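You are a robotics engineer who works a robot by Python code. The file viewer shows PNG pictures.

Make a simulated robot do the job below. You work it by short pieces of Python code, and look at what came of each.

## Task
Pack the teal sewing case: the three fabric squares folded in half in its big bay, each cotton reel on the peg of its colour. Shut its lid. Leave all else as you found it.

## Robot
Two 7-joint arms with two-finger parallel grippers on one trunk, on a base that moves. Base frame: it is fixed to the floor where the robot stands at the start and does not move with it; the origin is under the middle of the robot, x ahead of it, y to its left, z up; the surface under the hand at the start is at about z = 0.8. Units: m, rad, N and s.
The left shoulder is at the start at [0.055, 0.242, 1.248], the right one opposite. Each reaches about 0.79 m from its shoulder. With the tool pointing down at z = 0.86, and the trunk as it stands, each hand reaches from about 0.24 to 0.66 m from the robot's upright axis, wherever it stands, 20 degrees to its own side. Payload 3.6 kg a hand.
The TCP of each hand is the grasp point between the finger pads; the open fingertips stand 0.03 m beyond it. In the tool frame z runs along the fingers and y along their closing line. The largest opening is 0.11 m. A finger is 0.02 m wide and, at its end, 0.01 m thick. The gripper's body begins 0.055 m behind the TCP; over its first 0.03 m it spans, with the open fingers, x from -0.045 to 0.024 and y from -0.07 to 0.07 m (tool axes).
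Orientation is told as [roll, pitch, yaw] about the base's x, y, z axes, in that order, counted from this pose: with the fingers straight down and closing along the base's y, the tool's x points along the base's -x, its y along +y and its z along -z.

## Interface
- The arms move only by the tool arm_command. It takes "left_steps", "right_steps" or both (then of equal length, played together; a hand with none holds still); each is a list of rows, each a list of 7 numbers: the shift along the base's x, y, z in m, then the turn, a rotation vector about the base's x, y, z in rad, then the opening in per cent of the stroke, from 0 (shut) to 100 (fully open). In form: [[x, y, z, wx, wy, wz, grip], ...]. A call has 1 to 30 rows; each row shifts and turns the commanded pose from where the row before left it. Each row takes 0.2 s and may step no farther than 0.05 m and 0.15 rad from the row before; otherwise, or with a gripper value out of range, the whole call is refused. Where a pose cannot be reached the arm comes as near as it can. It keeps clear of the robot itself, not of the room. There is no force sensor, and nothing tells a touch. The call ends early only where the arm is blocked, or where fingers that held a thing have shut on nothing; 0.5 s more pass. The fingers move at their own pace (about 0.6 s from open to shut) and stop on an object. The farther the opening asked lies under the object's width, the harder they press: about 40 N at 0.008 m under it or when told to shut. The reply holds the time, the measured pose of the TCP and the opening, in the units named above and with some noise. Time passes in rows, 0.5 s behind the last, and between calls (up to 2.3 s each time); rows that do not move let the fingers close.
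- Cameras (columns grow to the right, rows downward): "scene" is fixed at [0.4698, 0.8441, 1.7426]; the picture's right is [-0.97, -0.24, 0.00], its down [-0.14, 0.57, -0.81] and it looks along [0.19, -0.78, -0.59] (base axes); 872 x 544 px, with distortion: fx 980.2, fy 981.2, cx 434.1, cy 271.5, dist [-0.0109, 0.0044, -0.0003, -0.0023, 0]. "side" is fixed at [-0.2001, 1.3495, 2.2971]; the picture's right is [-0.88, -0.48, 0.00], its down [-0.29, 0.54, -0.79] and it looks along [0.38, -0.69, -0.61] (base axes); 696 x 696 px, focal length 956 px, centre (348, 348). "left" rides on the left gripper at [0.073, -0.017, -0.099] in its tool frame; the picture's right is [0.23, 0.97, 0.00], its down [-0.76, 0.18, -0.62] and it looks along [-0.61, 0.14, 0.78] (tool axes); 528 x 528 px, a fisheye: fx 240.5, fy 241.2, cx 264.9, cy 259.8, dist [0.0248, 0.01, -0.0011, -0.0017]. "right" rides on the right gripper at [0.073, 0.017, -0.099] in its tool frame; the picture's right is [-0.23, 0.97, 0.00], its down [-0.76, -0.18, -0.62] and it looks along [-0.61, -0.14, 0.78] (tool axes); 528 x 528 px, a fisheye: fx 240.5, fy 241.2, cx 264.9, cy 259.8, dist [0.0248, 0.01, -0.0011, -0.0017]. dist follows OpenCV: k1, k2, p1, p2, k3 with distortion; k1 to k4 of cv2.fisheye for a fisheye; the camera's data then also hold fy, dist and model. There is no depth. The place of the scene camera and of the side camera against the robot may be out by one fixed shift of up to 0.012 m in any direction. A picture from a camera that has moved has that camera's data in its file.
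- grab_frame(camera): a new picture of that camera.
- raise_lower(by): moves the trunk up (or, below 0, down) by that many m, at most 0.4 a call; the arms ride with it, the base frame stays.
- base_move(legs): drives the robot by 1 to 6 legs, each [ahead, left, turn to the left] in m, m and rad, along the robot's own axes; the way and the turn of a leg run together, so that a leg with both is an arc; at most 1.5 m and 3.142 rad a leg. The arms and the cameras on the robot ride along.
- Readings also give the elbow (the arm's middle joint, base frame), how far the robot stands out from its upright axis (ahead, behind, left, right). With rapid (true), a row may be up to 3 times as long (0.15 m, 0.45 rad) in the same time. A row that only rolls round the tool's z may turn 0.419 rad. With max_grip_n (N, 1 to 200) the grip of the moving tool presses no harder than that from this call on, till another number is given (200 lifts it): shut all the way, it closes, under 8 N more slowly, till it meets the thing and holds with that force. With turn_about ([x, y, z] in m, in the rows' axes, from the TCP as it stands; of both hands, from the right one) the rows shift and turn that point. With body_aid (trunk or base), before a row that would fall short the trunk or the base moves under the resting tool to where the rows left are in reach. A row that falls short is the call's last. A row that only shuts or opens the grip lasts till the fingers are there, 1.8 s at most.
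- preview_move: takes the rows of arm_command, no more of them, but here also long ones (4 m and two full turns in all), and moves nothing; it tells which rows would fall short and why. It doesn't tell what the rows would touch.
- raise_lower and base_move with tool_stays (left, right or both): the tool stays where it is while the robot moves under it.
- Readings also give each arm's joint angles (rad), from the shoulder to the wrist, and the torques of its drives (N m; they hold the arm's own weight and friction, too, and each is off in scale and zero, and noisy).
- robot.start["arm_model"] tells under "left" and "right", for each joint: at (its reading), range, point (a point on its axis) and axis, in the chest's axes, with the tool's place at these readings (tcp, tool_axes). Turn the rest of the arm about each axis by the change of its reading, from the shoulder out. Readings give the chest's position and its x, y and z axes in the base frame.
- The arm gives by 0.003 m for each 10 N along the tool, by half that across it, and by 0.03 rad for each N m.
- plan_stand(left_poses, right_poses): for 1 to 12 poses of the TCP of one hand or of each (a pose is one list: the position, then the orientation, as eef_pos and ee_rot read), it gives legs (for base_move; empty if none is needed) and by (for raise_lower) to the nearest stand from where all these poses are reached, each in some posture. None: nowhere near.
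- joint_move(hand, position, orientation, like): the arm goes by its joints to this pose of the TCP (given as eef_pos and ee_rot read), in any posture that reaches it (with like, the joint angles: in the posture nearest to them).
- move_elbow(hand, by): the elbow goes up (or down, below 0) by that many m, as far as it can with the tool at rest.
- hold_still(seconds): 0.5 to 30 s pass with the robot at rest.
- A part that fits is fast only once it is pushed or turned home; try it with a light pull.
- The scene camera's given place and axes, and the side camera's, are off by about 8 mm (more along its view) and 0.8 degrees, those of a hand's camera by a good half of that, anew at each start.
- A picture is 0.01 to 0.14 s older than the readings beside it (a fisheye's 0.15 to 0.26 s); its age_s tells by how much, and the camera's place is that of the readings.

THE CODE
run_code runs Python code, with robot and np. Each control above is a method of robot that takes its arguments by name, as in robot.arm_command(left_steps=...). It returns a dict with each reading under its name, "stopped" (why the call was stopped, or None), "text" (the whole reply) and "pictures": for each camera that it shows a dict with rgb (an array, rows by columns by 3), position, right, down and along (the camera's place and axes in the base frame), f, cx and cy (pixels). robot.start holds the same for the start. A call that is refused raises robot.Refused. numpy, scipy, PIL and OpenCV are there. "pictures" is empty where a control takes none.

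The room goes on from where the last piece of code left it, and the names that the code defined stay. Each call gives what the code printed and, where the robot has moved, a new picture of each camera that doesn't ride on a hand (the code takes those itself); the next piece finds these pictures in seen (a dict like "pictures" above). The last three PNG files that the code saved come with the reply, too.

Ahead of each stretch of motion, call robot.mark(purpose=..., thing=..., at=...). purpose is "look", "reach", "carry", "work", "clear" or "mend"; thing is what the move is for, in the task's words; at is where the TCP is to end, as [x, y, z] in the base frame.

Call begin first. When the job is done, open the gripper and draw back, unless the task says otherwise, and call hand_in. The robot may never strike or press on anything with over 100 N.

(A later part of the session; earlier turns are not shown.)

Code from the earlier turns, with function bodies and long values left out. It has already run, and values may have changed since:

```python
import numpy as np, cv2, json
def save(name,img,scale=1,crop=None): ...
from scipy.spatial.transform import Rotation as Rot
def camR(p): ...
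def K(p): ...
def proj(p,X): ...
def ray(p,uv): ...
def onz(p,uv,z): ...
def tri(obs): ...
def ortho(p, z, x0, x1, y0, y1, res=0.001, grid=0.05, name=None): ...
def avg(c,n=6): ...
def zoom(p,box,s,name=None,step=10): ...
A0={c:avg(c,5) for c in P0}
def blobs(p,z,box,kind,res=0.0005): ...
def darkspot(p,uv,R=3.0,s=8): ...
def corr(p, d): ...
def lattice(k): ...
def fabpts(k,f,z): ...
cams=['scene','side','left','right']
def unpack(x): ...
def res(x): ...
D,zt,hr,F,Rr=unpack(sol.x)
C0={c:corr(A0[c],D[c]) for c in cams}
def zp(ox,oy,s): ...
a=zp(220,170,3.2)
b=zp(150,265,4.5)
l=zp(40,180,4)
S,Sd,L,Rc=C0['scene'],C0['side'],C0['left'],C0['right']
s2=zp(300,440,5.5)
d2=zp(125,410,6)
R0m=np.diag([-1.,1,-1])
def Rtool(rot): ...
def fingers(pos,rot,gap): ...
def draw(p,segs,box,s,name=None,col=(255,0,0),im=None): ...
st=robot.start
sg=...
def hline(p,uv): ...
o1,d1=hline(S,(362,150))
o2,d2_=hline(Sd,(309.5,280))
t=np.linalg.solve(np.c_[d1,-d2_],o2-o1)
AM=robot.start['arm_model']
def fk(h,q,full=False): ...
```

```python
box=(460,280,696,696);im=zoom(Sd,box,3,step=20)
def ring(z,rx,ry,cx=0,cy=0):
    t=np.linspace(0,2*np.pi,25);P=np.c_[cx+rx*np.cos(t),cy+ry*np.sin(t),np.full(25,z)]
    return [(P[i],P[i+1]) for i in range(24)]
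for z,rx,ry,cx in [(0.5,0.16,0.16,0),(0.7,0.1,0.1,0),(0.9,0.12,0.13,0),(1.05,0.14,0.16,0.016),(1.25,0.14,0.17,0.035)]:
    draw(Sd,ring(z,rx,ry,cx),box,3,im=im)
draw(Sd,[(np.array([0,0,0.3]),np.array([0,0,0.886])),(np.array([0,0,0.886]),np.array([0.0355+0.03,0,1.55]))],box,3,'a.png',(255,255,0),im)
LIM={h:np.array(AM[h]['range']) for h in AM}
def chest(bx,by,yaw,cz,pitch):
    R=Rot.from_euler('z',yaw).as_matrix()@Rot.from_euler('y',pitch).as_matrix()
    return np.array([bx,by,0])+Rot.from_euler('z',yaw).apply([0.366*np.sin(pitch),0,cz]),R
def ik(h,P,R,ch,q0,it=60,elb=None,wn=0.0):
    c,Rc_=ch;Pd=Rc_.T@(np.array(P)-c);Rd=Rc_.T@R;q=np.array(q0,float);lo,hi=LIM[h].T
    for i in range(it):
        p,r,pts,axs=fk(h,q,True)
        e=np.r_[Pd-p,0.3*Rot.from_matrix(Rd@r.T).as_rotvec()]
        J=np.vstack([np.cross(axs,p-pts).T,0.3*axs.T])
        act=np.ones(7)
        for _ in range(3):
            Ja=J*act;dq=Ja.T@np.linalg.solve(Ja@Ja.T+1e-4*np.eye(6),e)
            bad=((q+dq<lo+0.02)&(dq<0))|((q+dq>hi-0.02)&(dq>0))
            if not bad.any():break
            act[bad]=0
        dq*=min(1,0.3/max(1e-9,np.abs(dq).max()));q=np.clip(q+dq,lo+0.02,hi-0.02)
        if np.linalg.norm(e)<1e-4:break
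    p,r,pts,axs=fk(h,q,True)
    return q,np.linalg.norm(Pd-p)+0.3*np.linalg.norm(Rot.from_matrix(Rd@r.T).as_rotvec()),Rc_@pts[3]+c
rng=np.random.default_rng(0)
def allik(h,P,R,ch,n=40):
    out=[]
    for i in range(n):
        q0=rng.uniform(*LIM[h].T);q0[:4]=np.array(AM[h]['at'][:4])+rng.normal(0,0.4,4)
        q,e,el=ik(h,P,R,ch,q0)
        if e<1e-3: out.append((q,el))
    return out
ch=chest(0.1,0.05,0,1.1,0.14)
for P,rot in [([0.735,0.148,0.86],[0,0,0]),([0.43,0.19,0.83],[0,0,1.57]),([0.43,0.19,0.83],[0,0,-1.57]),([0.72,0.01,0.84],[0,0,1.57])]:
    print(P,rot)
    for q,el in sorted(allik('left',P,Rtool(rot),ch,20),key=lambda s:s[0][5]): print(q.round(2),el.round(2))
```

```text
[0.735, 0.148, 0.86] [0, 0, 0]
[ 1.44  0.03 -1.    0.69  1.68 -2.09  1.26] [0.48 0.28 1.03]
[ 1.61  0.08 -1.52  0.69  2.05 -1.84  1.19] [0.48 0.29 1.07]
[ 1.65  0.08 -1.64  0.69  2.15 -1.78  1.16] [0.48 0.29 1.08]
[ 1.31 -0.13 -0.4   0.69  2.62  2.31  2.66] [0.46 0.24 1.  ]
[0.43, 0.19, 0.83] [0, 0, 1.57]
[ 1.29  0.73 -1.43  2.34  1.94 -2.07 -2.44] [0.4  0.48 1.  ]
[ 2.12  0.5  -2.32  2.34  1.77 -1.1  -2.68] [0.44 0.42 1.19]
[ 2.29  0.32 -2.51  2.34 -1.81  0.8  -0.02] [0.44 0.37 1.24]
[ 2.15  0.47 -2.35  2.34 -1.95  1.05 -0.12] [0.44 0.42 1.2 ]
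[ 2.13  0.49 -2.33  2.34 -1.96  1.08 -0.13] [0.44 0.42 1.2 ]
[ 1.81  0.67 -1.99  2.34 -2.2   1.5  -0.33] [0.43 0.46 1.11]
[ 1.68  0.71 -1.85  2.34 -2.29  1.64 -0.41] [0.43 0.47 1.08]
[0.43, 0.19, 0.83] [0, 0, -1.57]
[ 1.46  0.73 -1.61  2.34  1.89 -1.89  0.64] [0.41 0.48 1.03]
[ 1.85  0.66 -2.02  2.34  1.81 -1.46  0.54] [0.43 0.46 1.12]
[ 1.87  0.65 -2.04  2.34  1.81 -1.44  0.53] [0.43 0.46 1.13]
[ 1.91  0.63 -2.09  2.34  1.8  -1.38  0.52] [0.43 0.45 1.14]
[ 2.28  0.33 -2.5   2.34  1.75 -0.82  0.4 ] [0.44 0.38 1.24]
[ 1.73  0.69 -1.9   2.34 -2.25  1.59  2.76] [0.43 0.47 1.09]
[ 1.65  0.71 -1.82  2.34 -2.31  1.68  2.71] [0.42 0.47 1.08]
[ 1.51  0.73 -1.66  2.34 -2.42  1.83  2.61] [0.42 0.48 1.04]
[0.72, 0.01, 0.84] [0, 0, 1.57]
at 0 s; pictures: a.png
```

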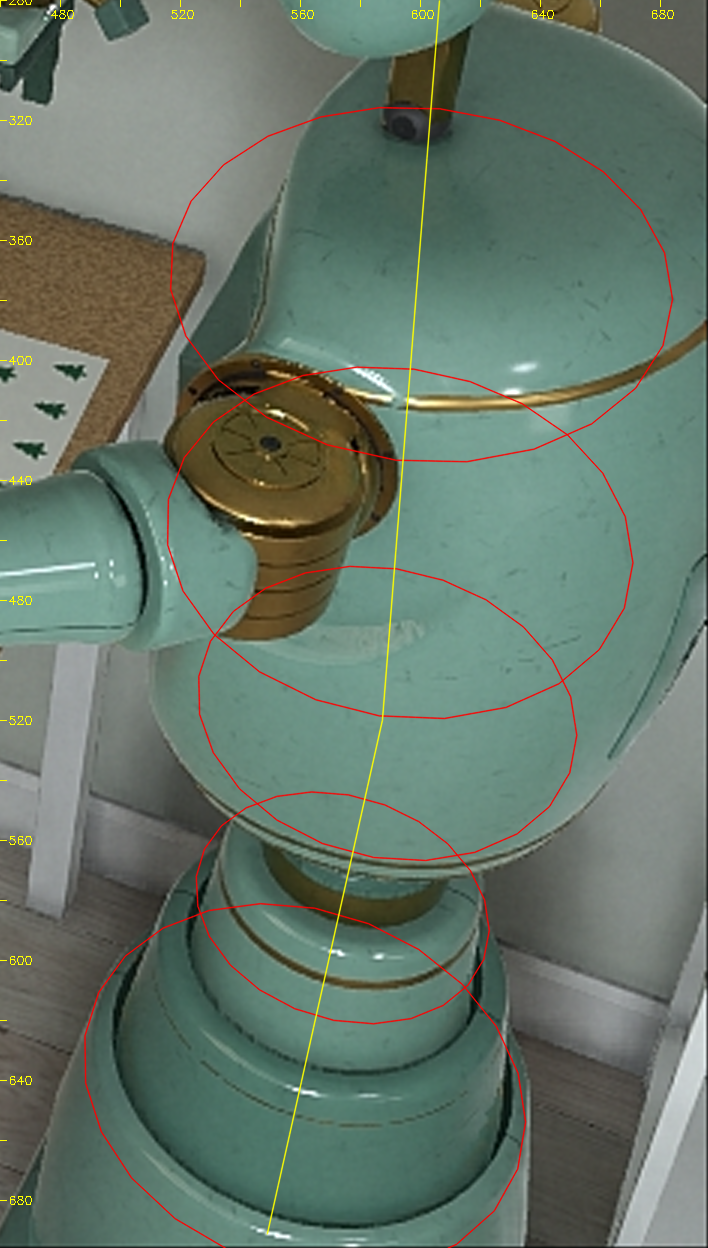

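```python
print('leg foot',onz(Sd,(476,584),0),onz(Sd,(470,582),0),onz(Sd,(482,581),0))
def Rz(a): return Rot.from_euler('z',a).as_matrix()
def Ry(a): return Rot.from_euler('y',a).as_matrix()
def Rx(a): return Rot.from_euler('x',a).as_matrix()
def Rfab(h,yaw,tilt): return Rz(yaw)@Ry(-tilt)@Rz(np.pi/2 if h=='left' else -np.pi/2)@R0m
def Rreel(psi,tilt): return Rz(psi)@Ry(-tilt)@Rz(np.pi)@R0m
def manifold(h,P,R,ch,q0=None,step=0.12):
    # self-motion on the present wrist branch
    q0=np.array(AM[h]['at']) if q0 is None else q0
    best=None
    for j7 in (q0[6],-0.8,0.8):
      for j3,j4 in ((q0[2],q0[3]),(-2.0,1.2)):
        qq=np.array(q0,float);qq[6]=j7;qq[2]=j3;qq[3]=j4
        q,e,el=ik(h,P,R,ch,qq)
        if e<1e-3 and q[5]>0: best=q;break
      if best is not None:break
    if best is None: return []
    out=[(best,el)]
    for sg in (1,-1):
        q=best.copy();nprev=None
        for i in range(25):
            p,r,pts,axs=fk(h,q,True);J=np.vstack([np.cross(axs,p-pts).T,0.3*axs.T])
            n=np.linalg.svd(J)[2][-1]
            if nprev is None: n=n*np.sign(n[2])*sg
            elif n@nprev<0: n=-n
            nprev=n;qn=q+step*2*n
            if (qn<LIM[h][:,0]+0.03).any() or (qn>LIM[h][:,1]-0.03).any():break
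            q,e,el=ik(h,P,R,ch,qn,it=8)
            if e>2e-3 or q[5]<0:break
            out.append((q,el)) if sg>0 else out.insert(0,(q,el))
    return out
def rep(name,h,P,R,ch):
    m=manifold(h,P,R,ch)
    if not m: print('  ',name,h,'NONE');return
    el=np.array([e for q,e in m])
    print('  ',name,h,len(m),'q',m[0][0].round(1),m[-1][0].round(1),'ely',el[[0,-1],1].round(2),el[:,1].min().round(2),'elz',el[[0,-1],2].round(2))
def fabpinch(k,h,half=0.115):
    f=F[k];s=1 if h=='left' else -1
    return np.array([f[0]-s*half*np.sin(f[2]),f[1]+s*half*np.cos(f[2]),0.83])
CY=0.033
def baypt(h,d,z,half=0.115):
    s=1 if h=='left' else -1
    c=np.array([0.5905,-0.098]) # inner face of the front wall, middle of the big bay
    v=c+d*np.array([np.cos(CY),np.sin(CY)])+s*half*np.array([-np.sin(CY),np.cos(CY)])
    return np.r_[v,z]
for stand in [(0.11,0.05,0,1.18,0.1),(0.11,0.05,-0.25,1.18,0.1),(0.11,0.1,-0.35,1.18,0.1)]:
    ch=chest(*stand);print(stand)
    for h in ('left','right'):
        for k in ('snow','tree'): rep(k,h,fabpinch(k,h),Rfab(h,F[k][2],0),ch)
        rep('far',h,baypt(h,0.15,0.93),Rfab(h,CY,0.65),ch)
        rep('end',h,baypt(h,0.05,0.84),Rfab(h,CY,0.65),ch)
```

```text
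leg foot [ 0.3388 -0.4418  0.    ] [ 0.3574 -0.4402  0.    ] [ 0.3273 -0.4608  0.    ]
(0.11, 0.05, 0, 1.18, 0.1)
   snow left 9 q [ 1.9  0.4 -2.4  2.2 -2.2  1.   0. ] [ 1.   0.7 -1.5  2.2 -2.8  1.9 -0.7] ely [0.4  0.48] 0.4 elz [1.22 1.03]
   tree left 6 q [ 1.6 -0.4 -2.   1.4 -2.   1.4 -0.1] [ 1.1 -0.3 -1.6  1.4 -2.7  1.9 -0.5] ely [0.16 0.18] 0.16 elz [1.14 1.03]
   far left 7 q [ 1.9 -0.2 -2.4  1.1 -1.9  0.9 -0.2] [ 1.5  0.  -1.6  1.1 -2.7  1.4 -0.7] ely [0.21 0.26] 0.21 elz [1.23 1.12]
   end left 5 q [ 1.8 -0.2 -2.5  1.4 -2.3  1.   0.3] [ 1.5  0.  -2.   1.4 -2.8  1.4 -0.1] ely [0.2  0.27] 0.2 elz [1.21 1.12]
   snow right 10 q [ 2.   0.1 -2.5  2.1 -2.   0.8  0.2] [ 1.1  0.5 -1.5  2.1 -2.8  2.  -0.6] ely [-0.21 -0.33] -0.33 elz [1.25 1.02]
   tree right 15 q [ 1.9  1.3 -2.4  2.1 -2.2  1.2 -1.2] [ 0.   1.1 -0.2  2.1 -2.8  2.  -1.8] ely [-0.49 -0.46] -0.49 elz [1.18 1.02]
   far right 10 q [ 2.   0.5 -2.5  1.5 -2.1  0.6 -0.4] [ 1.1  0.7 -1.1  1.5 -2.8  1.4 -1.2] ely [-0.34 -0.38] -0.39 elz [1.25 1.06]
   end right 1 q [ 1.7  0.8 -2.3  1.8 -2.8  0.9 -0.1] [ 1.7  0.8 -2.3  1.8 -2.8  0.9 -0.1] ely [-0.4 -0.4] -0.4 elz [1.17 1.17]
(0.11, 0.05, -0.25, 1.18, 0.1)
   snow left 8 q [ 1.8  0.8 -2.4  2.4 -2.5  1.2  0.1] [ 0.9  1.  -1.4  2.4 -2.8  1.8 -0.5] ely [0.42 0.48] 0.42 elz [1.19 1.05]
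   tree left 11 q [ 2.  -0.4 -2.4  1.6 -1.4  0.7  0.2] [ 1.1  0.  -1.5  1.6 -2.8  2.  -0.3] ely [0.08 0.18] 0.08 elz [1.24 1.02]
   far left 7 q [ 2.   0.1 -2.5  1.5 -2.2  1.   0.1] [ 1.5  0.4 -1.7  1.5 -2.8  1.6 -0.5] ely [0.22 0.29] 0.22 elz [1.26 1.14]
   end left 3 q [ 1.8  0.1 -2.5  1.7 -2.6  1.2  0.4] [ 1.7  0.2 -2.2  1.7 -2.8  1.4  0.2] ely [0.2  0.24] 0.2 elz [1.21 1.17]
   snow right 11 q [ 2.  -0.2 -2.5  1.9 -1.6  0.6 -0.1] [ 1.2  0.3 -1.6  1.9 -2.7  2.  -0.8] ely [-0.19 -0.32] -0.32 elz [1.27 1.02]
   tree right 11 q [ 1.9  0.8 -2.4  1.9 -1.9  1.  -1.2] [ 0.7  0.9 -0.9  1.9 -2.7  2.  -1.8] ely [-0.47 -0.46] -0.48 elz [1.21 1.02]
   far right 10 q [ 1.9  0.1 -2.4  1.2 -1.7  0.5 -0.8] [ 1.2  0.3 -1.1  1.2 -2.8  1.3 -1.4] ely [-0.3  -0.33] -0.34 elz [1.23 1.06]
   end right 7 q [ 1.8  0.3 -2.4  1.6 -2.6  0.6 -0. ] [ 1.3  0.6 -1.6  1.6 -2.8  1.1 -0.8] ely [-0.35 -0.4 ] -0.4 elz [1.2  1.06]
(0.11, 0.1, -0.35, 1.18, 0.1)
   snow left 8 q [ 1.8  0.7 -2.4  2.4 -2.5  1.2  0.3] [ 0.9  1.  -1.5  2.4 -2.8  1.9 -0.4] ely [0.4  0.48] 0.4 elz [1.19 1.04]
   tree left 10 q [ 1.9 -0.3 -2.3  1.5 -1.4  0.9  0.2] [ 1.1 -0.  -1.5  1.5 -2.8  2.  -0.3] ely [0.1  0.18] 0.1 elz [1.22 1.02]
   far left 7 q [ 2.   0.1 -2.5  1.5 -2.1  1.   0.1] [ 1.5  0.4 -1.7  1.5 -2.8  1.6 -0.5] ely [0.23 0.29] 0.23 elz [1.26 1.14]
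   end left 4 q [ 1.8  0.1 -2.5  1.7 -2.5  1.2  0.4] [ 1.6  0.3 -2.1  1.7 -2.8  1.5  0.1] ely [0.2  0.26] 0.2 elz [1.21 1.14]
   snow right 11 q [ 2.  -0.1 -2.5  1.9 -1.7  0.7 -0.3] [ 1.1  0.3 -1.5  1.9 -2.8  2.  -1.1] ely [-0.2 -0.3] -0.3 elz [1.25 1.01]
   tree right 11 q [ 1.9  0.7 -2.4  1.7 -1.7  1.  -1.4] [ 0.8  0.8 -0.9  1.7 -2.7  2.  -2. ] ely [-0.41 -0.4 ] -0.43 elz [1.21 1.02]
   far right 12 q [ 1.9  0.  -2.5  0.9 -1.2  0.5 -1.3] [ 1.2  0.1 -0.9  0.9 -2.8  1.3 -1.7] ely [-0.25 -0.26] -0.29 elz [1.21 1.06]
   end right 10 q [ 1.8  0.3 -2.4  1.4 -2.4  0.5 -0.2] [ 1.   0.4 -1.1  1.4 -2.8  1.2 -1.4] ely [-0.31 -0.33] -0.36 elz [1.19 1.  ]
at 0 s; pictures: none, as the robot has not moved
```

```python
i1=ortho(Rc,0.1,-0.2,0.5,-0.7,0.6,res=0.002,grid=0.1);i2=ortho(L,0.1,-0.2,0.5,-0.7,0.6,res=0.002,grid=0.1)
save('a.png',np.vstack([i1,i2]),1.6)
for stand in [(0.095,0.12,0.12,1.17,0.1),(0.095,0.12,0.2,1.17,0.1)]:
    ch=chest(*stand);print(stand)
    for h in ('left','right'):
        rep('star',h,fabpinch('star',h),Rfab(h,F['star'][2],0),ch)
        rep('starup',h,fabpinch('star',h)+[0,0,0.19],Rfab(h,F['star'][2],0),ch)
for stand in [(0.095,0.12,-0.3,1.17,0.1),(0.10,0.09,-0.27,1.17,0.1)]:
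    ch=chest(*stand);print(stand)
    for h in ('left','right'):
        for k in ('snow','tree'): rep(k,h,fabpinch(k,h),Rfab(h,F[k][2],0),ch)
        rep('treeup',h,fabpinch('tree',h)+[0,0,0.19],Rfab(h,F['tree'][2],0),ch)
        rep('over',h,baypt(h,0.12,1.0),Rfab(h,CY,0.6),ch)
        rep('far',h,baypt(h,0.155,0.93),Rfab(h,CY,0.6),ch)
        rep('end',h,baypt(h,0.05,0.84),Rfab(h,CY,0.6),ch)
```

```text
(0.095, 0.12, 0.12, 1.17, 0.1)
   star left 13 q [ 1.9  1.1 -2.4  2.1 -2.1  1.1 -0.9] [ 0.4  1.  -0.5  2.1 -2.8  2.  -1.6] ely [0.66 0.63] 0.63 elz [1.19 1.01]
   starup left 14 q [ 2.6  1.2 -2.5  2.2 -1.8  1.7 -1.3] [ 0.9  1.1 -0.5  2.2 -2.7  2.7 -1.9] ely [0.66 0.66] 0.66 elz [1.26 1.09]
   star right 10 q [ 1.9 -0.3 -2.3  1.6 -1.5  0.9 -0.1] [ 1.1 -0.1 -1.5  1.6 -2.8  2.  -0.6] ely [ 0.05 -0.03] -0.03 elz [1.21 1.01]
   starup right 14 q [ 2.5 -0.3 -2.2  1.7 -0.8  1.  -0.5] [ 1.4 -0.1 -1.2  1.7 -2.8  2.5 -0.8] ely [ 0.03 -0.01] -0.02 elz [1.38 1.11]
(0.095, 0.12, 0.2, 1.17, 0.1)
   star left 13 q [ 2.   0.9 -2.5  2.  -2.   1.  -0.9] [ 0.5  1.  -0.7  2.  -2.8  2.1 -1.6] ely [0.64 0.63] 0.63 elz [1.21 1.  ]
   starup left 13 q [ 2.5  1.  -2.4  2.2 -1.7  1.5 -1.3] [ 1.1  1.  -0.7  2.2 -2.8  2.7 -1.9] ely [0.65 0.65] 0.65 elz [1.28 1.09]
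   star right 11 q [ 2.  -0.3 -2.4  1.6 -1.4  0.8  0. ] [ 1.1  0.  -1.5  1.6 -2.8  2.1 -0.6] ely [ 0.07 -0.03] -0.03 elz [1.23 1.  ]
   starup right 16 q [ 2.7 -0.4 -2.4  1.7 -0.5  0.9 -0.7] [ 1.4 -0.1 -1.2  1.7 -2.8  2.6 -0.7] ely [ 0.06 -0.  ] -0.02 elz [1.4  1.11]
(0.095, 0.12, -0.3, 1.17, 0.1)
   snow left 9 q [ 1.9  0.5 -2.4  2.3 -2.3  1.1  0.3] [ 1.   0.8 -1.4  2.3 -2.8  2.  -0.5] ely [0.39 0.48] 0.39 elz [1.21 1.02]
   tree left 9 q [ 1.8 -0.4 -2.3  1.3 -1.5  1.1  0. ] [ 1.2 -0.2 -1.5  1.3 -2.7  2.  -0.4] ely [0.13 0.18] 0.13 elz [1.19 1.03]
   treeup left 13 q [ 2.4 -0.4 -2.3  1.4 -0.8  1.1 -0.3] [ 1.5 -0.2 -1.2  1.4 -2.8  2.4 -0.6] ely [0.14 0.17] 0.14 elz [1.35 1.12]
   over left 9 q [ 2.2 -0.  -2.5  1.4 -1.7  1.  -0.2] [ 1.6  0.3 -1.5  1.4 -2.8  1.9 -0.7] ely [0.23 0.3 ] 0.23 elz [1.31 1.15]
   far left 7 q [ 2.   0.  -2.4  1.2 -1.9  1.  -0.2] [ 1.5  0.2 -1.6  1.2 -2.7  1.6 -0.6] ely [0.23 0.28] 0.23 elz [1.24 1.12]
   end left 6 q [ 1.9 -0.1 -2.5  1.5 -2.2  1.   0.3] [ 1.5  0.2 -1.9  1.5 -2.8  1.6 -0.2] ely [0.21 0.28] 0.21 elz [1.21 1.11]
   snow right 11 q [ 2.  -0.  -2.5  1.9 -1.7  0.7 -0.4] [ 1.1  0.4 -1.4  1.9 -2.8  2.  -1.1] ely [-0.2  -0.29] -0.3 elz [1.25 1.01]
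   tree right 12 q [ 1.9  0.8 -2.4  1.7 -1.7  1.  -1.5] [ 0.8  0.9 -0.8  1.7 -2.8  2.  -2.1] ely [-0.4  -0.38] -0.42 elz [1.2  1.01]
   treeup right 12 q [ 2.4  0.9 -2.4  1.8 -1.6  1.5 -1.7] [ 1.2  1.  -0.9  1.8 -2.8  2.6 -2.3] ely [-0.4  -0.41] -0.43 elz [1.29 1.1 ]
   over right 12 q [ 2.1  0.2 -2.5  1.1 -1.1  0.6 -1.4] [ 1.3  0.3 -0.9  1.1 -2.7  1.5 -1.7] ely [-0.25 -0.28] -0.31 elz [1.27 1.08]
   far right 12 q [ 1.8  0.1 -2.5  0.8 -1.   0.6 -1.6] [ 1.3  0.1 -0.9  0.8 -2.7  1.3 -1.8] ely [-0.22 -0.24] -0.26 elz [1.2  1.07]
   end right 11 q [ 1.8  0.3 -2.5  1.4 -2.1  0.4 -0.4] [ 0.9  0.5 -1.   1.4 -2.8  1.3 -1.5] ely [-0.3  -0.31] -0.34 elz [1.19 0.99]
(0.1, 0.09, -0.27, 1.17, 0.1)
   snow left 9 q [ 1.9  0.6 -2.5  2.4 -2.3  1.1  0.3] [ 1.   0.9 -1.4  2.4 -2.8  1.9 -0.5] ely [0.39 0.48] 0.39 elz [1.21 1.03]
   tree left 10 q [ 1.9 -0.4 -2.3  1.5 -1.4  0.9  0.1] [ 1.2 -0.1 -1.5  1.5 -2.7  2.  -0.4] ely [0.11 0.18] 0.11 elz [1.21 1.02]
   treeup left 14 q [ 2.5 -0.4 -2.3  1.6 -0.7  1.  -0.4] [ 1.5 -0.1 -1.2  1.6 -2.7  2.5 -0.6] ely [0.13 0.16] 0.13 elz [1.37 1.12]
   over left 9 q [ 2.2  0.  -2.5  1.5 -1.8  1.  -0.1] [ 1.6  0.3 -1.5  1.5 -2.8  1.9 -0.7] ely [0.23 0.3 ] 0.23 elz [1.32 1.15]
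   far left 7 q [ 2.   0.1 -2.4  1.3 -2.   1.  -0.2] [ 1.5  0.3 -1.6  1.3 -2.7  1.6 -0.6] ely [0.23 0.28] 0.23 elz [1.24 1.12]
   end left 5 q [ 1.9 -0.  -2.5  1.6 -2.3  1.1  0.4] [ 1.6  0.2 -2.   1.6 -2.7  1.5 -0. ] ely [0.2  0.27] 0.2 elz [1.22 1.13]
   snow right 11 q [ 2.  -0.  -2.5  1.9 -1.7  0.7 -0.3] [ 1.1  0.4 -1.5  1.9 -2.8  2.1 -1. ] ely [-0.21 -0.3 ] -0.31 elz [1.25 1.01]
   tree right 12 q [ 1.9  0.9 -2.4  1.8 -1.8  1.  -1.3] [ 0.7  0.9 -0.8  1.8 -2.8  2.1 -2. ] ely [-0.43 -0.41] -0.45 elz [1.2  1.01]
   treeup right 12 q [ 2.4  0.9 -2.4  1.9 -1.7  1.5 -1.6] [ 1.2  1.  -0.8  1.9 -2.8  2.6 -2.2] ely [-0.43 -0.44] -0.46 elz [1.29 1.1 ]
   over right 12 q [ 2.1  0.2 -2.5  1.3 -1.3  0.6 -1.1] [ 1.3  0.3 -1.   1.3 -2.8  1.6 -1.6] ely [-0.28 -0.31] -0.34 elz [1.28 1.08]
   far right 12 q [ 1.9  0.1 -2.5  0.9 -1.1  0.5 -1.3] [ 1.3  0.2 -0.9  0.9 -2.8  1.4 -1.7] ely [-0.25 -0.27] -0.3 elz [1.21 1.06]
   end right 10 q [ 1.8  0.3 -2.5  1.5 -2.3  0.5 -0.3] [ 1.   0.5 -1.1  1.5 -2.8  1.3 -1.3] ely [-0.32 -0.35] -0.37 elz [1.2  1.01]
at 0 s; pictures: a.png
```

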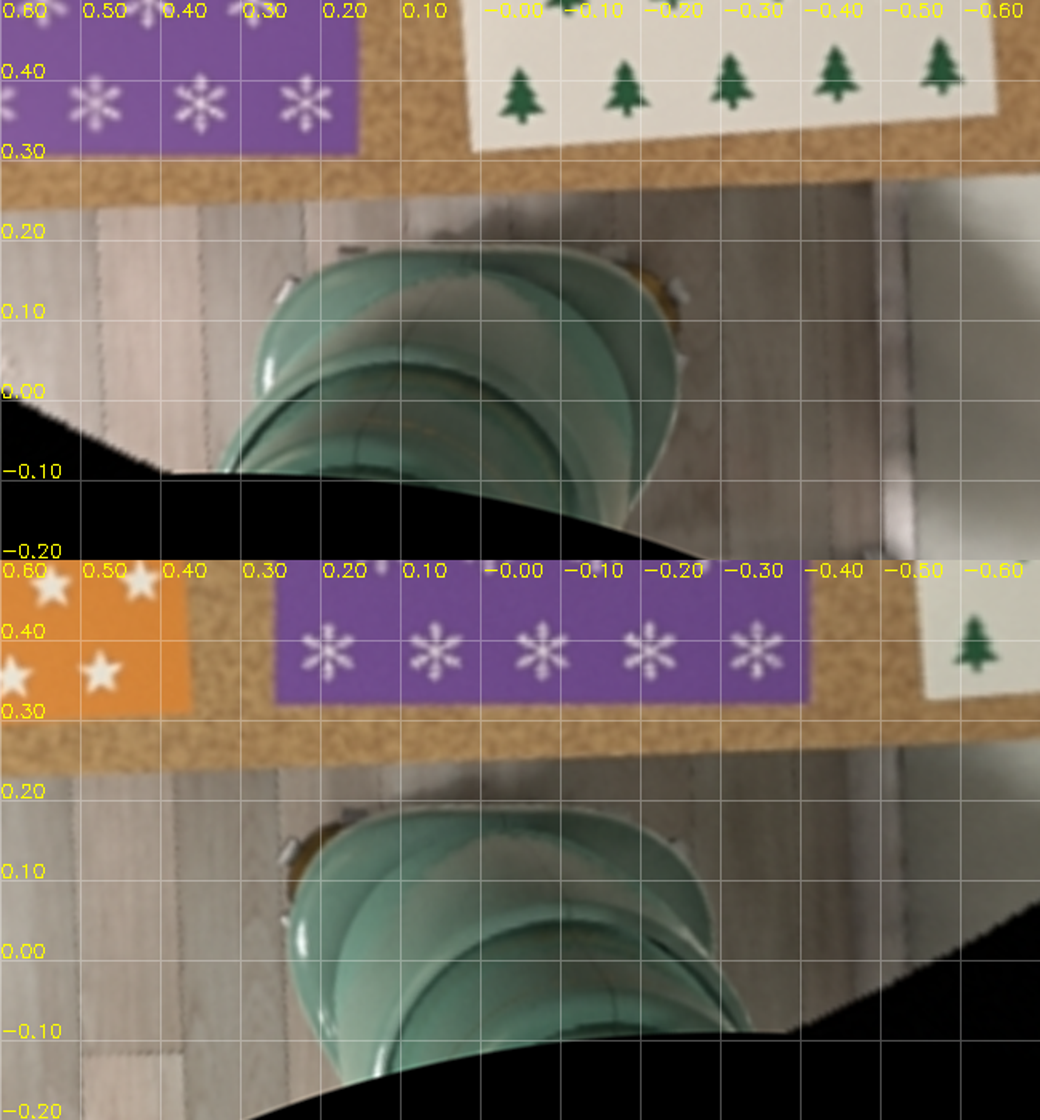

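```python
from scipy.interpolate import PchipInterpolator, CubicHermiteSpline
from scipy.spatial.transform import Slerp
ST=dict(robot.start)
def upd(r,show=True):
    global ST
    if 'left_eef_pos' in r: ST=r
    if show:
        print('stopped:',r['stopped'],'| t',r.get('clock'),'| base',r.get('robot x, y, heading'),'chest',r.get('chest position'),round(r['chest axes'][2][0],3),'out',r.get('stands out'))
        for h in ('left','right'):
            print(' ',h,r[h+'_eef_pos'],r[h+'_ee_rot'],'gap',r[h+'_finger_gap'],'q',np.round(r[h+'_joint angles'],2).tolist(),'el',r[h+'_elbow'],'tq',r[h+'_joint torques'])
    return r
def pose(h): return np.array(ST[h+'_eef_pos'],float),Rtool(ST[h+'_ee_rot'])
def leg_to(x,y,th):
    bx,by,bt=ST['robot x, y, heading'];d=Rz(-bt)[:2,:2]@np.array([x-bx,y-by]);t=th-bt
    if abs(t)<1e-4: return [float(d[0]),float(d[1]),0.]
    M=np.array([[np.sin(t),-(1-np.cos(t))],[1-np.cos(t),np.sin(t)]])/t
    a=np.linalg.solve(M,d);return [float(a[0]),float(a[1]),float(t)]
robot.mark(purpose='reach',thing='orange fabric square',at=[0.41,0.49,0.83])
r=upd(robot.base_move(legs=[leg_to(0.095,0.11,0.15)]))
print(r['text'])
r=upd(robot.raise_lower(by=-0.08))
print(r['text'])
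```

```text
stopped: None | t 2.2 | base [0.0927, 0.1099, 0.141] chest [0.1303, 0.1116, 1.2498] 0.097 out [0.43, 0.3, 0.53, 0.52]
  left [0.4311, 0.3447, 1.1169] [-0.005, -0.002, 0.148] gap 0.11 q [1.75, 0.87, -1.45, 2.21, -2.12, 2.07, -2.48] el [0.3021, 0.6019, 1.2711] tq [13.26, -0.35, 6.08, -0.55, 0.09, -0.13, 0.03]
  right [0.4868, -0.0273, 1.1319] [-0.002, 0.003, 0.139] gap 0.11 q [1.73, 0.86, -1.38, 2.2, -2.15, 2.17, -2.53] el [0.4388, -0.3079, 1.2682] tq [14.64, 0.38, 6.81, 0.07, 0.05, 0.14, -0.17]
clock: 2.2
left_eef_pos: [0.4311, 0.3447, 1.1169]
left_ee_rot: [-0.005, -0.002, 0.148]
left_finger_gap: 0.11
left_joint angles: [1.754, 0.866, -1.454, 2.211, -2.117, 2.066, -2.482]
left_joint torques: [13.26, -0.35, 6.08, -0.55, 0.09, -0.13, 0.03]
left_elbow: [0.3021, 0.6019, 1.2711]
right_eef_pos: [0.4868, -0.0273, 1.1319]
right_ee_rot: [-0.002, 0.003, 0.139]
right_finger_gap: 0.11
right_joint angles: [1.731, 0.86, -1.377, 2.196, -2.149, 2.169, -2.534]
right_joint torques: [14.64, 0.38, 6.81, 0.07, 0.05, 0.14, -0.17]
right_elbow: [0.4388, -0.3079, 1.2682]
trunk travel left (down, up): [-0.363, 0.4]
robot x, y, heading: [0.0927, 0.1099, 0.141]
stands out: [0.43, 0.3, 0.53, 0.52]
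chest position: [0.1303, 0.1116, 1.2498]
chest axes: [[0.9843, 0.1471, -0.0976], [-0.1479, 0.989, -0.0004], [0.0965, 0.0148, 0.9952]]
stopped: None | t 3.8 | base [0.0927, 0.1099, 0.141] chest [0.1516, 0.114, 1.1729] 0.158 out [0.42, 0.3, 0.53, 0.53]
  left [0.4303, 0.3443, 1.0383] [-0.004, -0.007, 0.148] gap 0.11 q [1.91, 0.89, -1.55, 2.3, -2.03, 1.97, -2.38] el [0.3149, 0.61, 1.2101] tq [12.02, -1.12, 5.54, -1.2, -0.13, -0.22, 0.05]
  right [0.4858, -0.0276, 1.0527] [-0.002, 0.0, 0.14] gap 0.11 q [1.94, 0.9, -1.52, 2.28, -2.01, 2.02, -2.4] el [0.451, -0.313, 1.2152] tq [13.09, -0.19, 6.46, -0.39, -0.07, -0.01, -0.14]
clock: 3.8
left_eef_pos: [0.4303, 0.3443, 1.0383]
left_ee_rot: [-0.004, -0.007, 0.148]
left_finger_gap: 0.11
left_joint angles: [1.913, 0.892, -1.55, 2.299, -2.028, 1.967, -2.375]
left_joint torques: [12.02, -1.12, 5.54, -1.2, -0.13, -0.22, 0.05]
left_elbow: [0.3149, 0.61, 1.2101]
right_eef_pos: [0.4858, -0.0276, 1.0527]
right_ee_rot: [-0.002, 0.0, 0.14]
right_finger_gap: 0.11
right_joint angles: [1.936, 0.895, -1.524, 2.285, -2.011, 2.018, -2.405]
right_joint torques: [13.09, -0.19, 6.46, -0.39, -0.07, -0.01, -0.14]
right_elbow: [0.451, -0.313, 1.2152]
trunk travel left (down, up): [-0.283, 0.48]
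robot x, y, heading: [0.0927, 0.1099, 0.141]
stands out: [0.42, 0.3, 0.53, 0.53]
chest position: [0.1516, 0.114, 1.1729]
chest axes: [[0.9763, 0.1459, -0.1599], [-0.1478, 0.989, 0.0], [0.1582, 0.0236, 0.9871]]
at 4 s; pictures: scene, side
```

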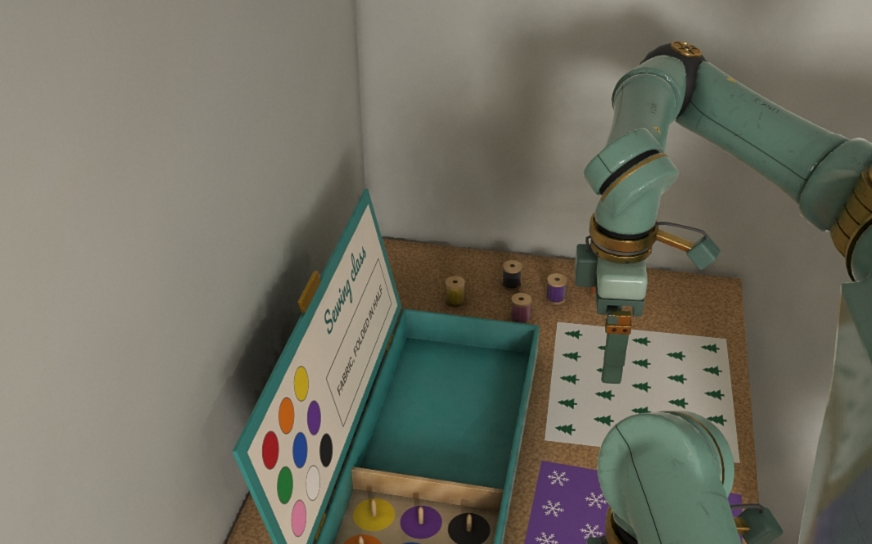

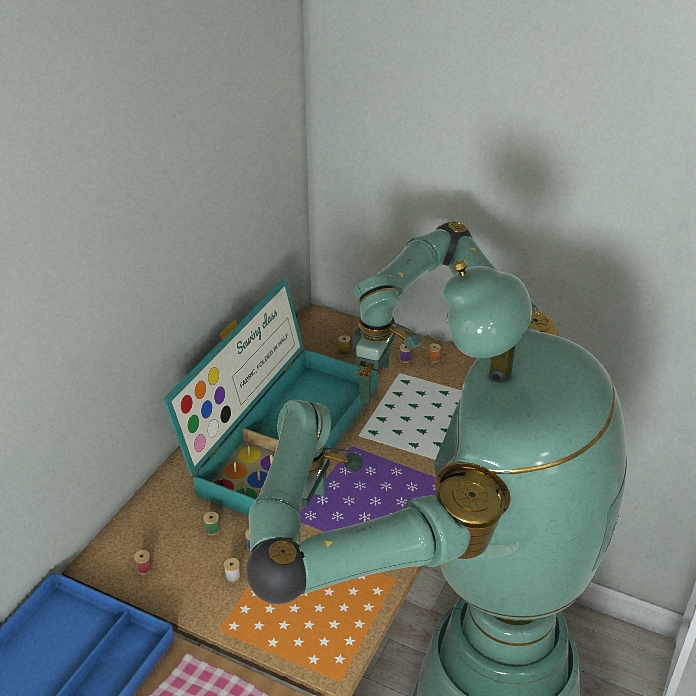

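```python
LOG={}
def snap(tag,cs=('left','right'),n=4):
    for c in cs:
        p=avg(c,n)
        if c in('left','right'): p['tcp'],p['Rt']=pose(c);p['gap']=ST[c+'_finger_gap'];p['q']=ST[c+'_joint angles']
        p['cam']=c
        LOG[tag,c]=p
    return [LOG[tag,c] for c in cs]
for c in cams: LOG['0',c]=dict(A0[c],cam=c)
for h in ('left','right'):
    LOG['0',h].update(tcp=np.array(st[h+'_eef_pos']),Rt=Rtool(st[h+'_ee_rot']),gap=0.11,q=st[h+'_joint angles'])
pl,pr,ps,pd=snap('1',('left','right','scene','side'))
for uv in [(803,543),(812,490),(825,420),(840,290)]:
    d=ray(S,uv);o=S['position'];print([ (o+d*(yy-o[1])/d[1]).round(3) for yy in (0.05,0.13,0.2)])
save('l.png',pl['rgb'],2);save('r.png',pr['rgb'],2)
for p in (LOG['0','left'],pl,LOG['0','right'],pr):
    print(p['Rt'].T@(p['position']-p['tcp']),(camR(p)@p['Rt']).round(3).tolist())
```

```text
[array([0.241, 0.05 , 0.84 ]), array([0.265, 0.13 , 0.931]), array([0.285, 0.2  , 1.01 ])]
[array([0.25 , 0.05 , 0.926]), array([0.272, 0.13 , 1.008]), array([0.292, 0.2  , 1.08 ])]
[array([0.259, 0.05 , 1.029]), array([0.281, 0.13 , 1.101]), array([0.3  , 0.2  , 1.164])]
[array([0.281, 0.05 , 1.192]), array([0.301, 0.13 , 1.247]), array([0.318, 0.2  , 1.296])]
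[ 0.0733 -0.0157 -0.0983] [[0.228, 0.974, -0.0], [-0.762, 0.178, -0.622], [-0.606, 0.142, 0.783]]
[ 0.0729 -0.0163 -0.0979] [[0.228, 0.974, -0.002], [-0.762, 0.178, -0.622], [-0.606, 0.143, 0.783]]
[ 0.0734  0.0165 -0.0989] [[-0.226, 0.974, -0.001], [-0.762, -0.178, -0.623], [-0.607, -0.14, 0.782]]
[ 0.0733  0.0165 -0.0985] [[-0.227, 0.974, -0.001], [-0.762, -0.178, -0.623], [-0.607, -0.141, 0.782]]
at 4 s; pictures: l.png, r.png
```

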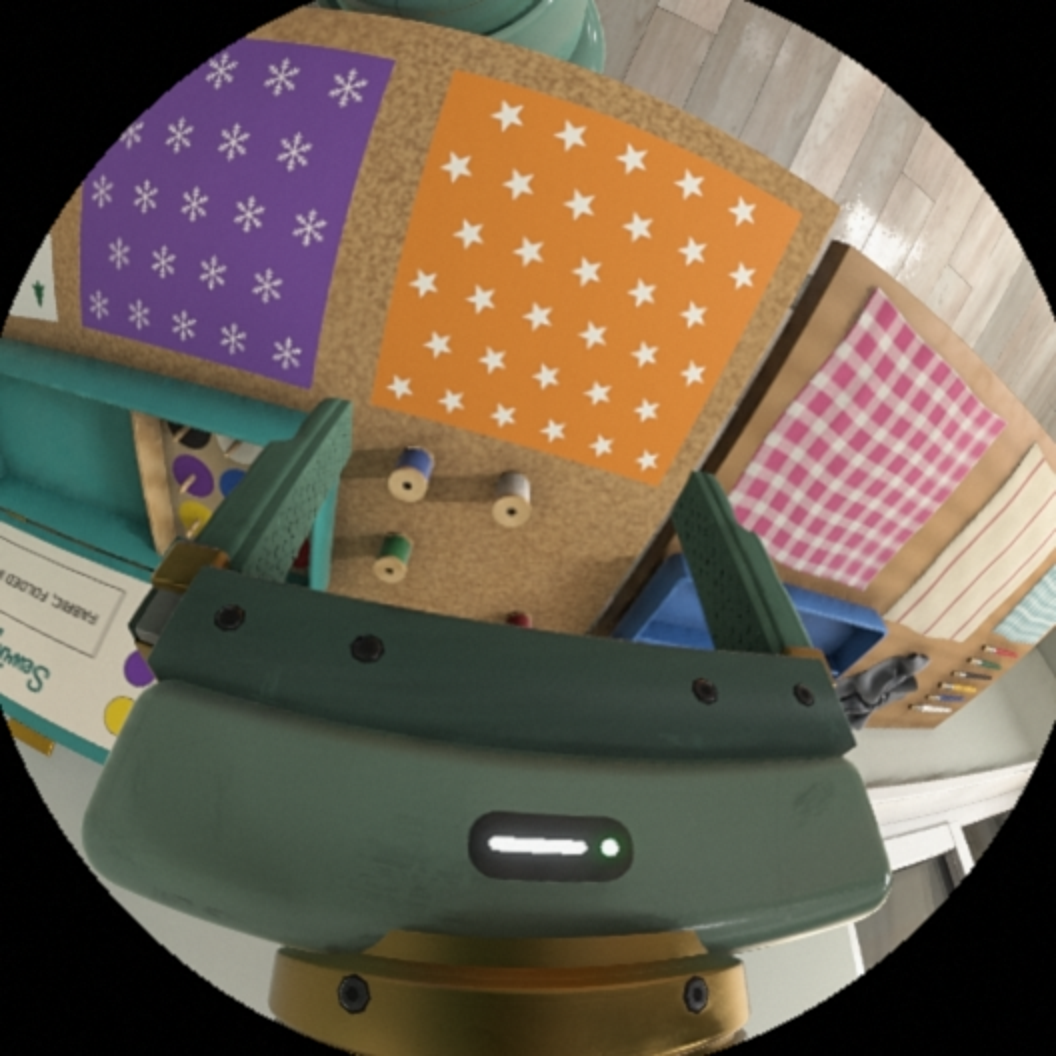

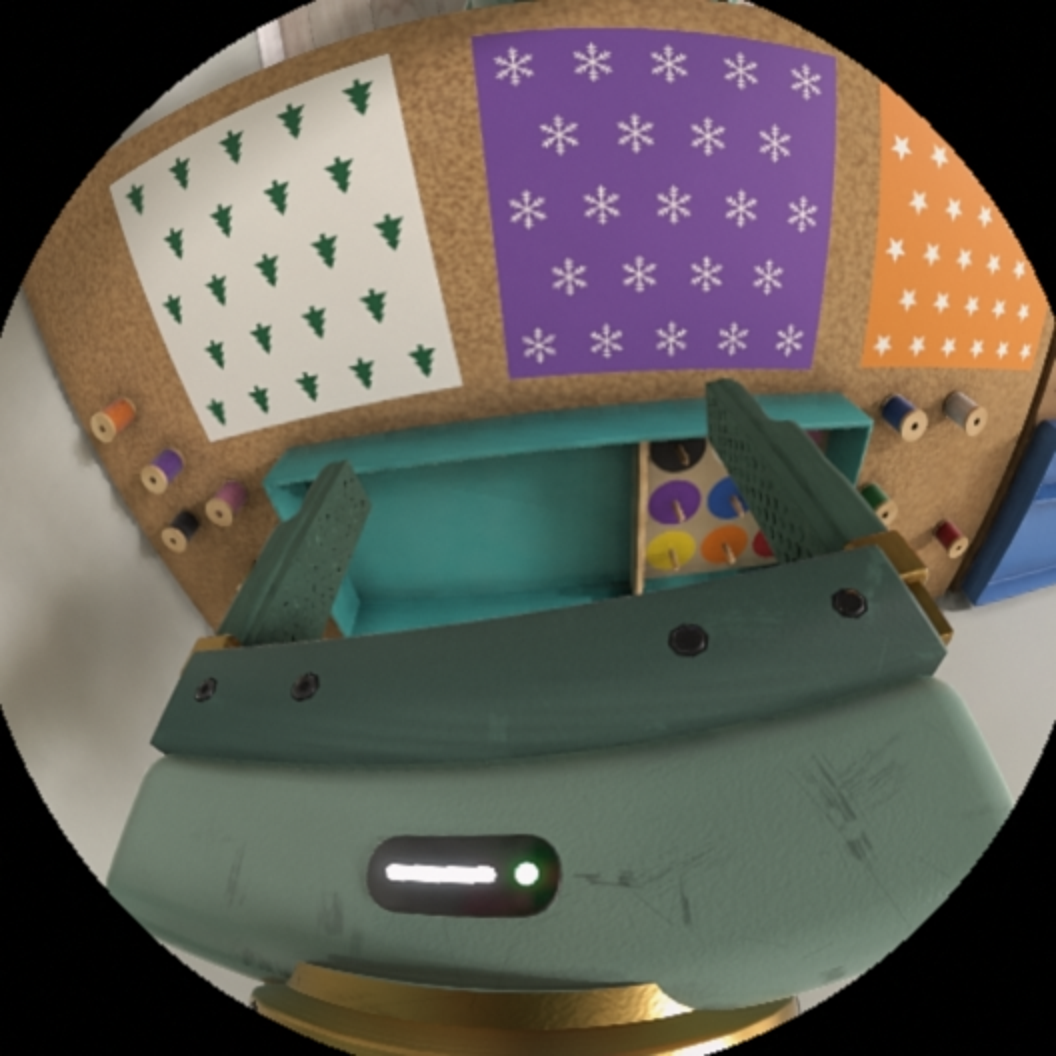

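```python
def make_rows(h,keys,start=None,g0=None):
    # keys: (row index, pos, R, grip); smooth path through them, at rest at both ends
    p0,R0_=start if start is not None else pose(h)
    g0=GR[h] if g0 is None else g0
    ts=np.array([0]+[k[0] for k in keys],float)
    Ps=np.array([p0]+[k[1] for k in keys],float);Rs=Rot.from_matrix(np.array([R0_]+[k[2] for k in keys]));Gs=[g0]+[k[3] for k in keys]
    def sm(y):
        y=np.array(y,float)
        d=PchipInterpolator(ts,y,axis=0).derivative()(ts) if len(ts)>2 else np.zeros_like(y)
        d[0]=0.5*(y[1]-y[0])/(ts[1]-ts[0])*(np.abs(d[0])>0 if len(ts)>2 else 1);d[-1]=0.3*(y[-1]-y[-2])/(ts[-1]-ts[-2])*(np.abs(d[-1])>0 if len(ts)>2 else 1)
        return CubicHermiteSpline(ts,y,d,axis=0)
    T=np.arange(0,int(ts[-1])+1)
    P=sm(Ps)(T)
    ang=np.r_[0,np.cumsum([(Rs[i+1]*Rs[i].inv()).magnitude()+1e-6 for i in range(len(ts)-1)])]
    Rr_=Slerp(ang,Rs)(np.clip(sm(ang)(T),0,ang[-1]))
    G=np.interp(T,ts,Gs)
    return [[float(v) for v in np.r_[P[i+1]-P[i],(Rr_[i+1]*Rr_[i].inv()).as_rotvec(),G[i+1]]] for i in range(len(T)-1)]
GR={'left':100,'right':100};CMD={}
def chk(rows):
    a=np.array(rows);return len(a),round(np.linalg.norm(a[:,:3],axis=1).max(),4),round(np.linalg.norm(a[:,3:6],axis=1).max(),3)
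def go(left=None,right=None,dry=False,usecmd=False,**kw):
    a={}
    for h,k in (('left',left),('right',right)):
        if k is not None: a[h+'_steps']=make_rows(h,k,start=CMD[h] if usecmd else None)
    print({k:chk(v) for k,v in a.items()})
    pv=robot.preview_move(**a)['text']
    if dry or pv!='every row is in reach':
        print('PREVIEW:',pv);return None
    r=robot.arm_command(**a,**kw)
    for h,k in (('left',left),('right',right)):
        if k is not None: GR[h]=k[-1][3];CMD[h]=(np.array(k[-1][1],float),k[-1][2])
    upd(r)
    extra=[l for l in r['text'].split('\n') if l.split(':')[0] not in r or l.startswith('stopped')]
    known={'stopped','text','clock','pictures','robot x, y, heading','stands out','chest position','chest axes','trunk travel left (down, up)'}
    print({k:v for k,v in r.items() if k not in known and not k.startswith(('left_','right_'))},extra)
    return r
HALF=0.116
def hover(k,h,z): 
    p=fabpinch(k,h,HALF);p[2]=z;return p
KL=[(17,hover('star','left',0.875),Rfab('left',F['star'][2],0),45)]
KR=[(17,hover('star','right',0.875),Rfab('right',F['star'][2],0),45)]
robot.mark(purpose='reach',thing='orange fabric square',at=hover('star','left',0.83).tolist())
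r=go(KL,KR)
```

```text
{'left_steps': (17, np.float64(0.0169), np.float64(0.113)), 'right_steps': (17, np.float64(0.0263), np.float64(0.127))}
stopped: None | t 7.8 | base [0.0927, 0.1099, 0.141] chest [0.1533, 0.1144, 1.1699] 0.161 out [0.44, 0.3, 0.6, 0.3]
  left [0.4098, 0.4914, 0.8735] [0.002, 0.002, 1.623] gap 0.05 q [1.43, 1.33, -1.61, 2.21, -2.31, 1.61, -1.24] el [0.188, 0.6638, 1.1349] tq [9.47, 2.35, 5.98, 1.63, -0.08, -0.05, 0.1]
  right [0.4224, 0.2595, 0.8743] [0.0, 0.0, -1.517] gap 0.05 q [1.42, -0.09, -1.62, 1.66, -2.51, 1.93, -0.35] el [0.4893, -0.0221, 1.07] tq [14.73, -1.0, 8.12, 2.84, -0.03, 0.0, -0.2]
{"left joints allow a turn about the tool's z of": [1.745, -4.363], "right joints allow a turn about the tool's z of": [3.491, -2.967]} []
at 8 s; pictures: scene, side
```

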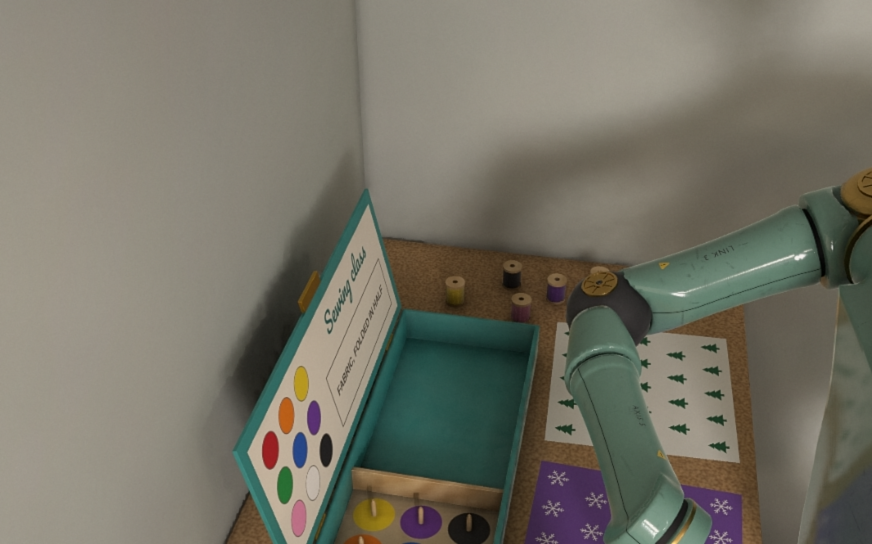

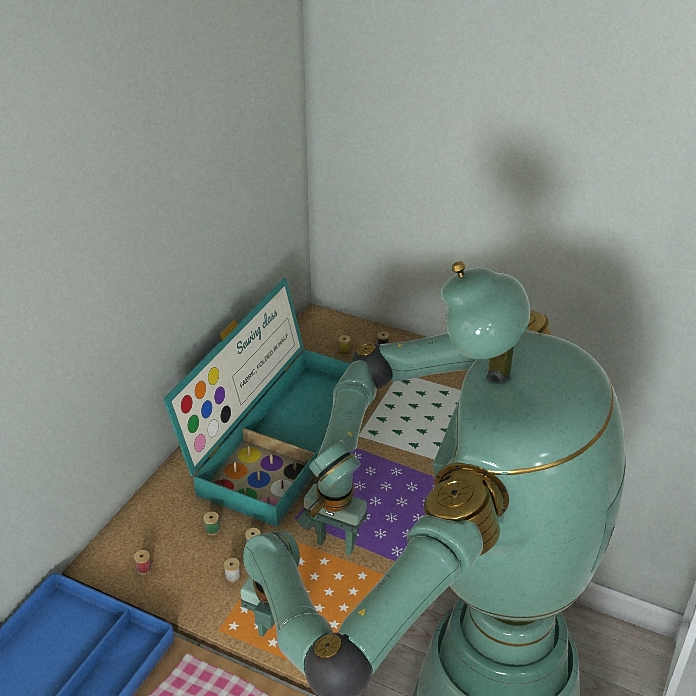

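```python
pl,pr,pd=snap('2',('left','right','side'))
save('l.png',pl['rgb'],2);save('r.png',pr['rgb'],2)
zoom(pd,(200,430,420,690),4,'c.png');
```

```text
at 8 s; pictures: l.png, r.png, c.png
```

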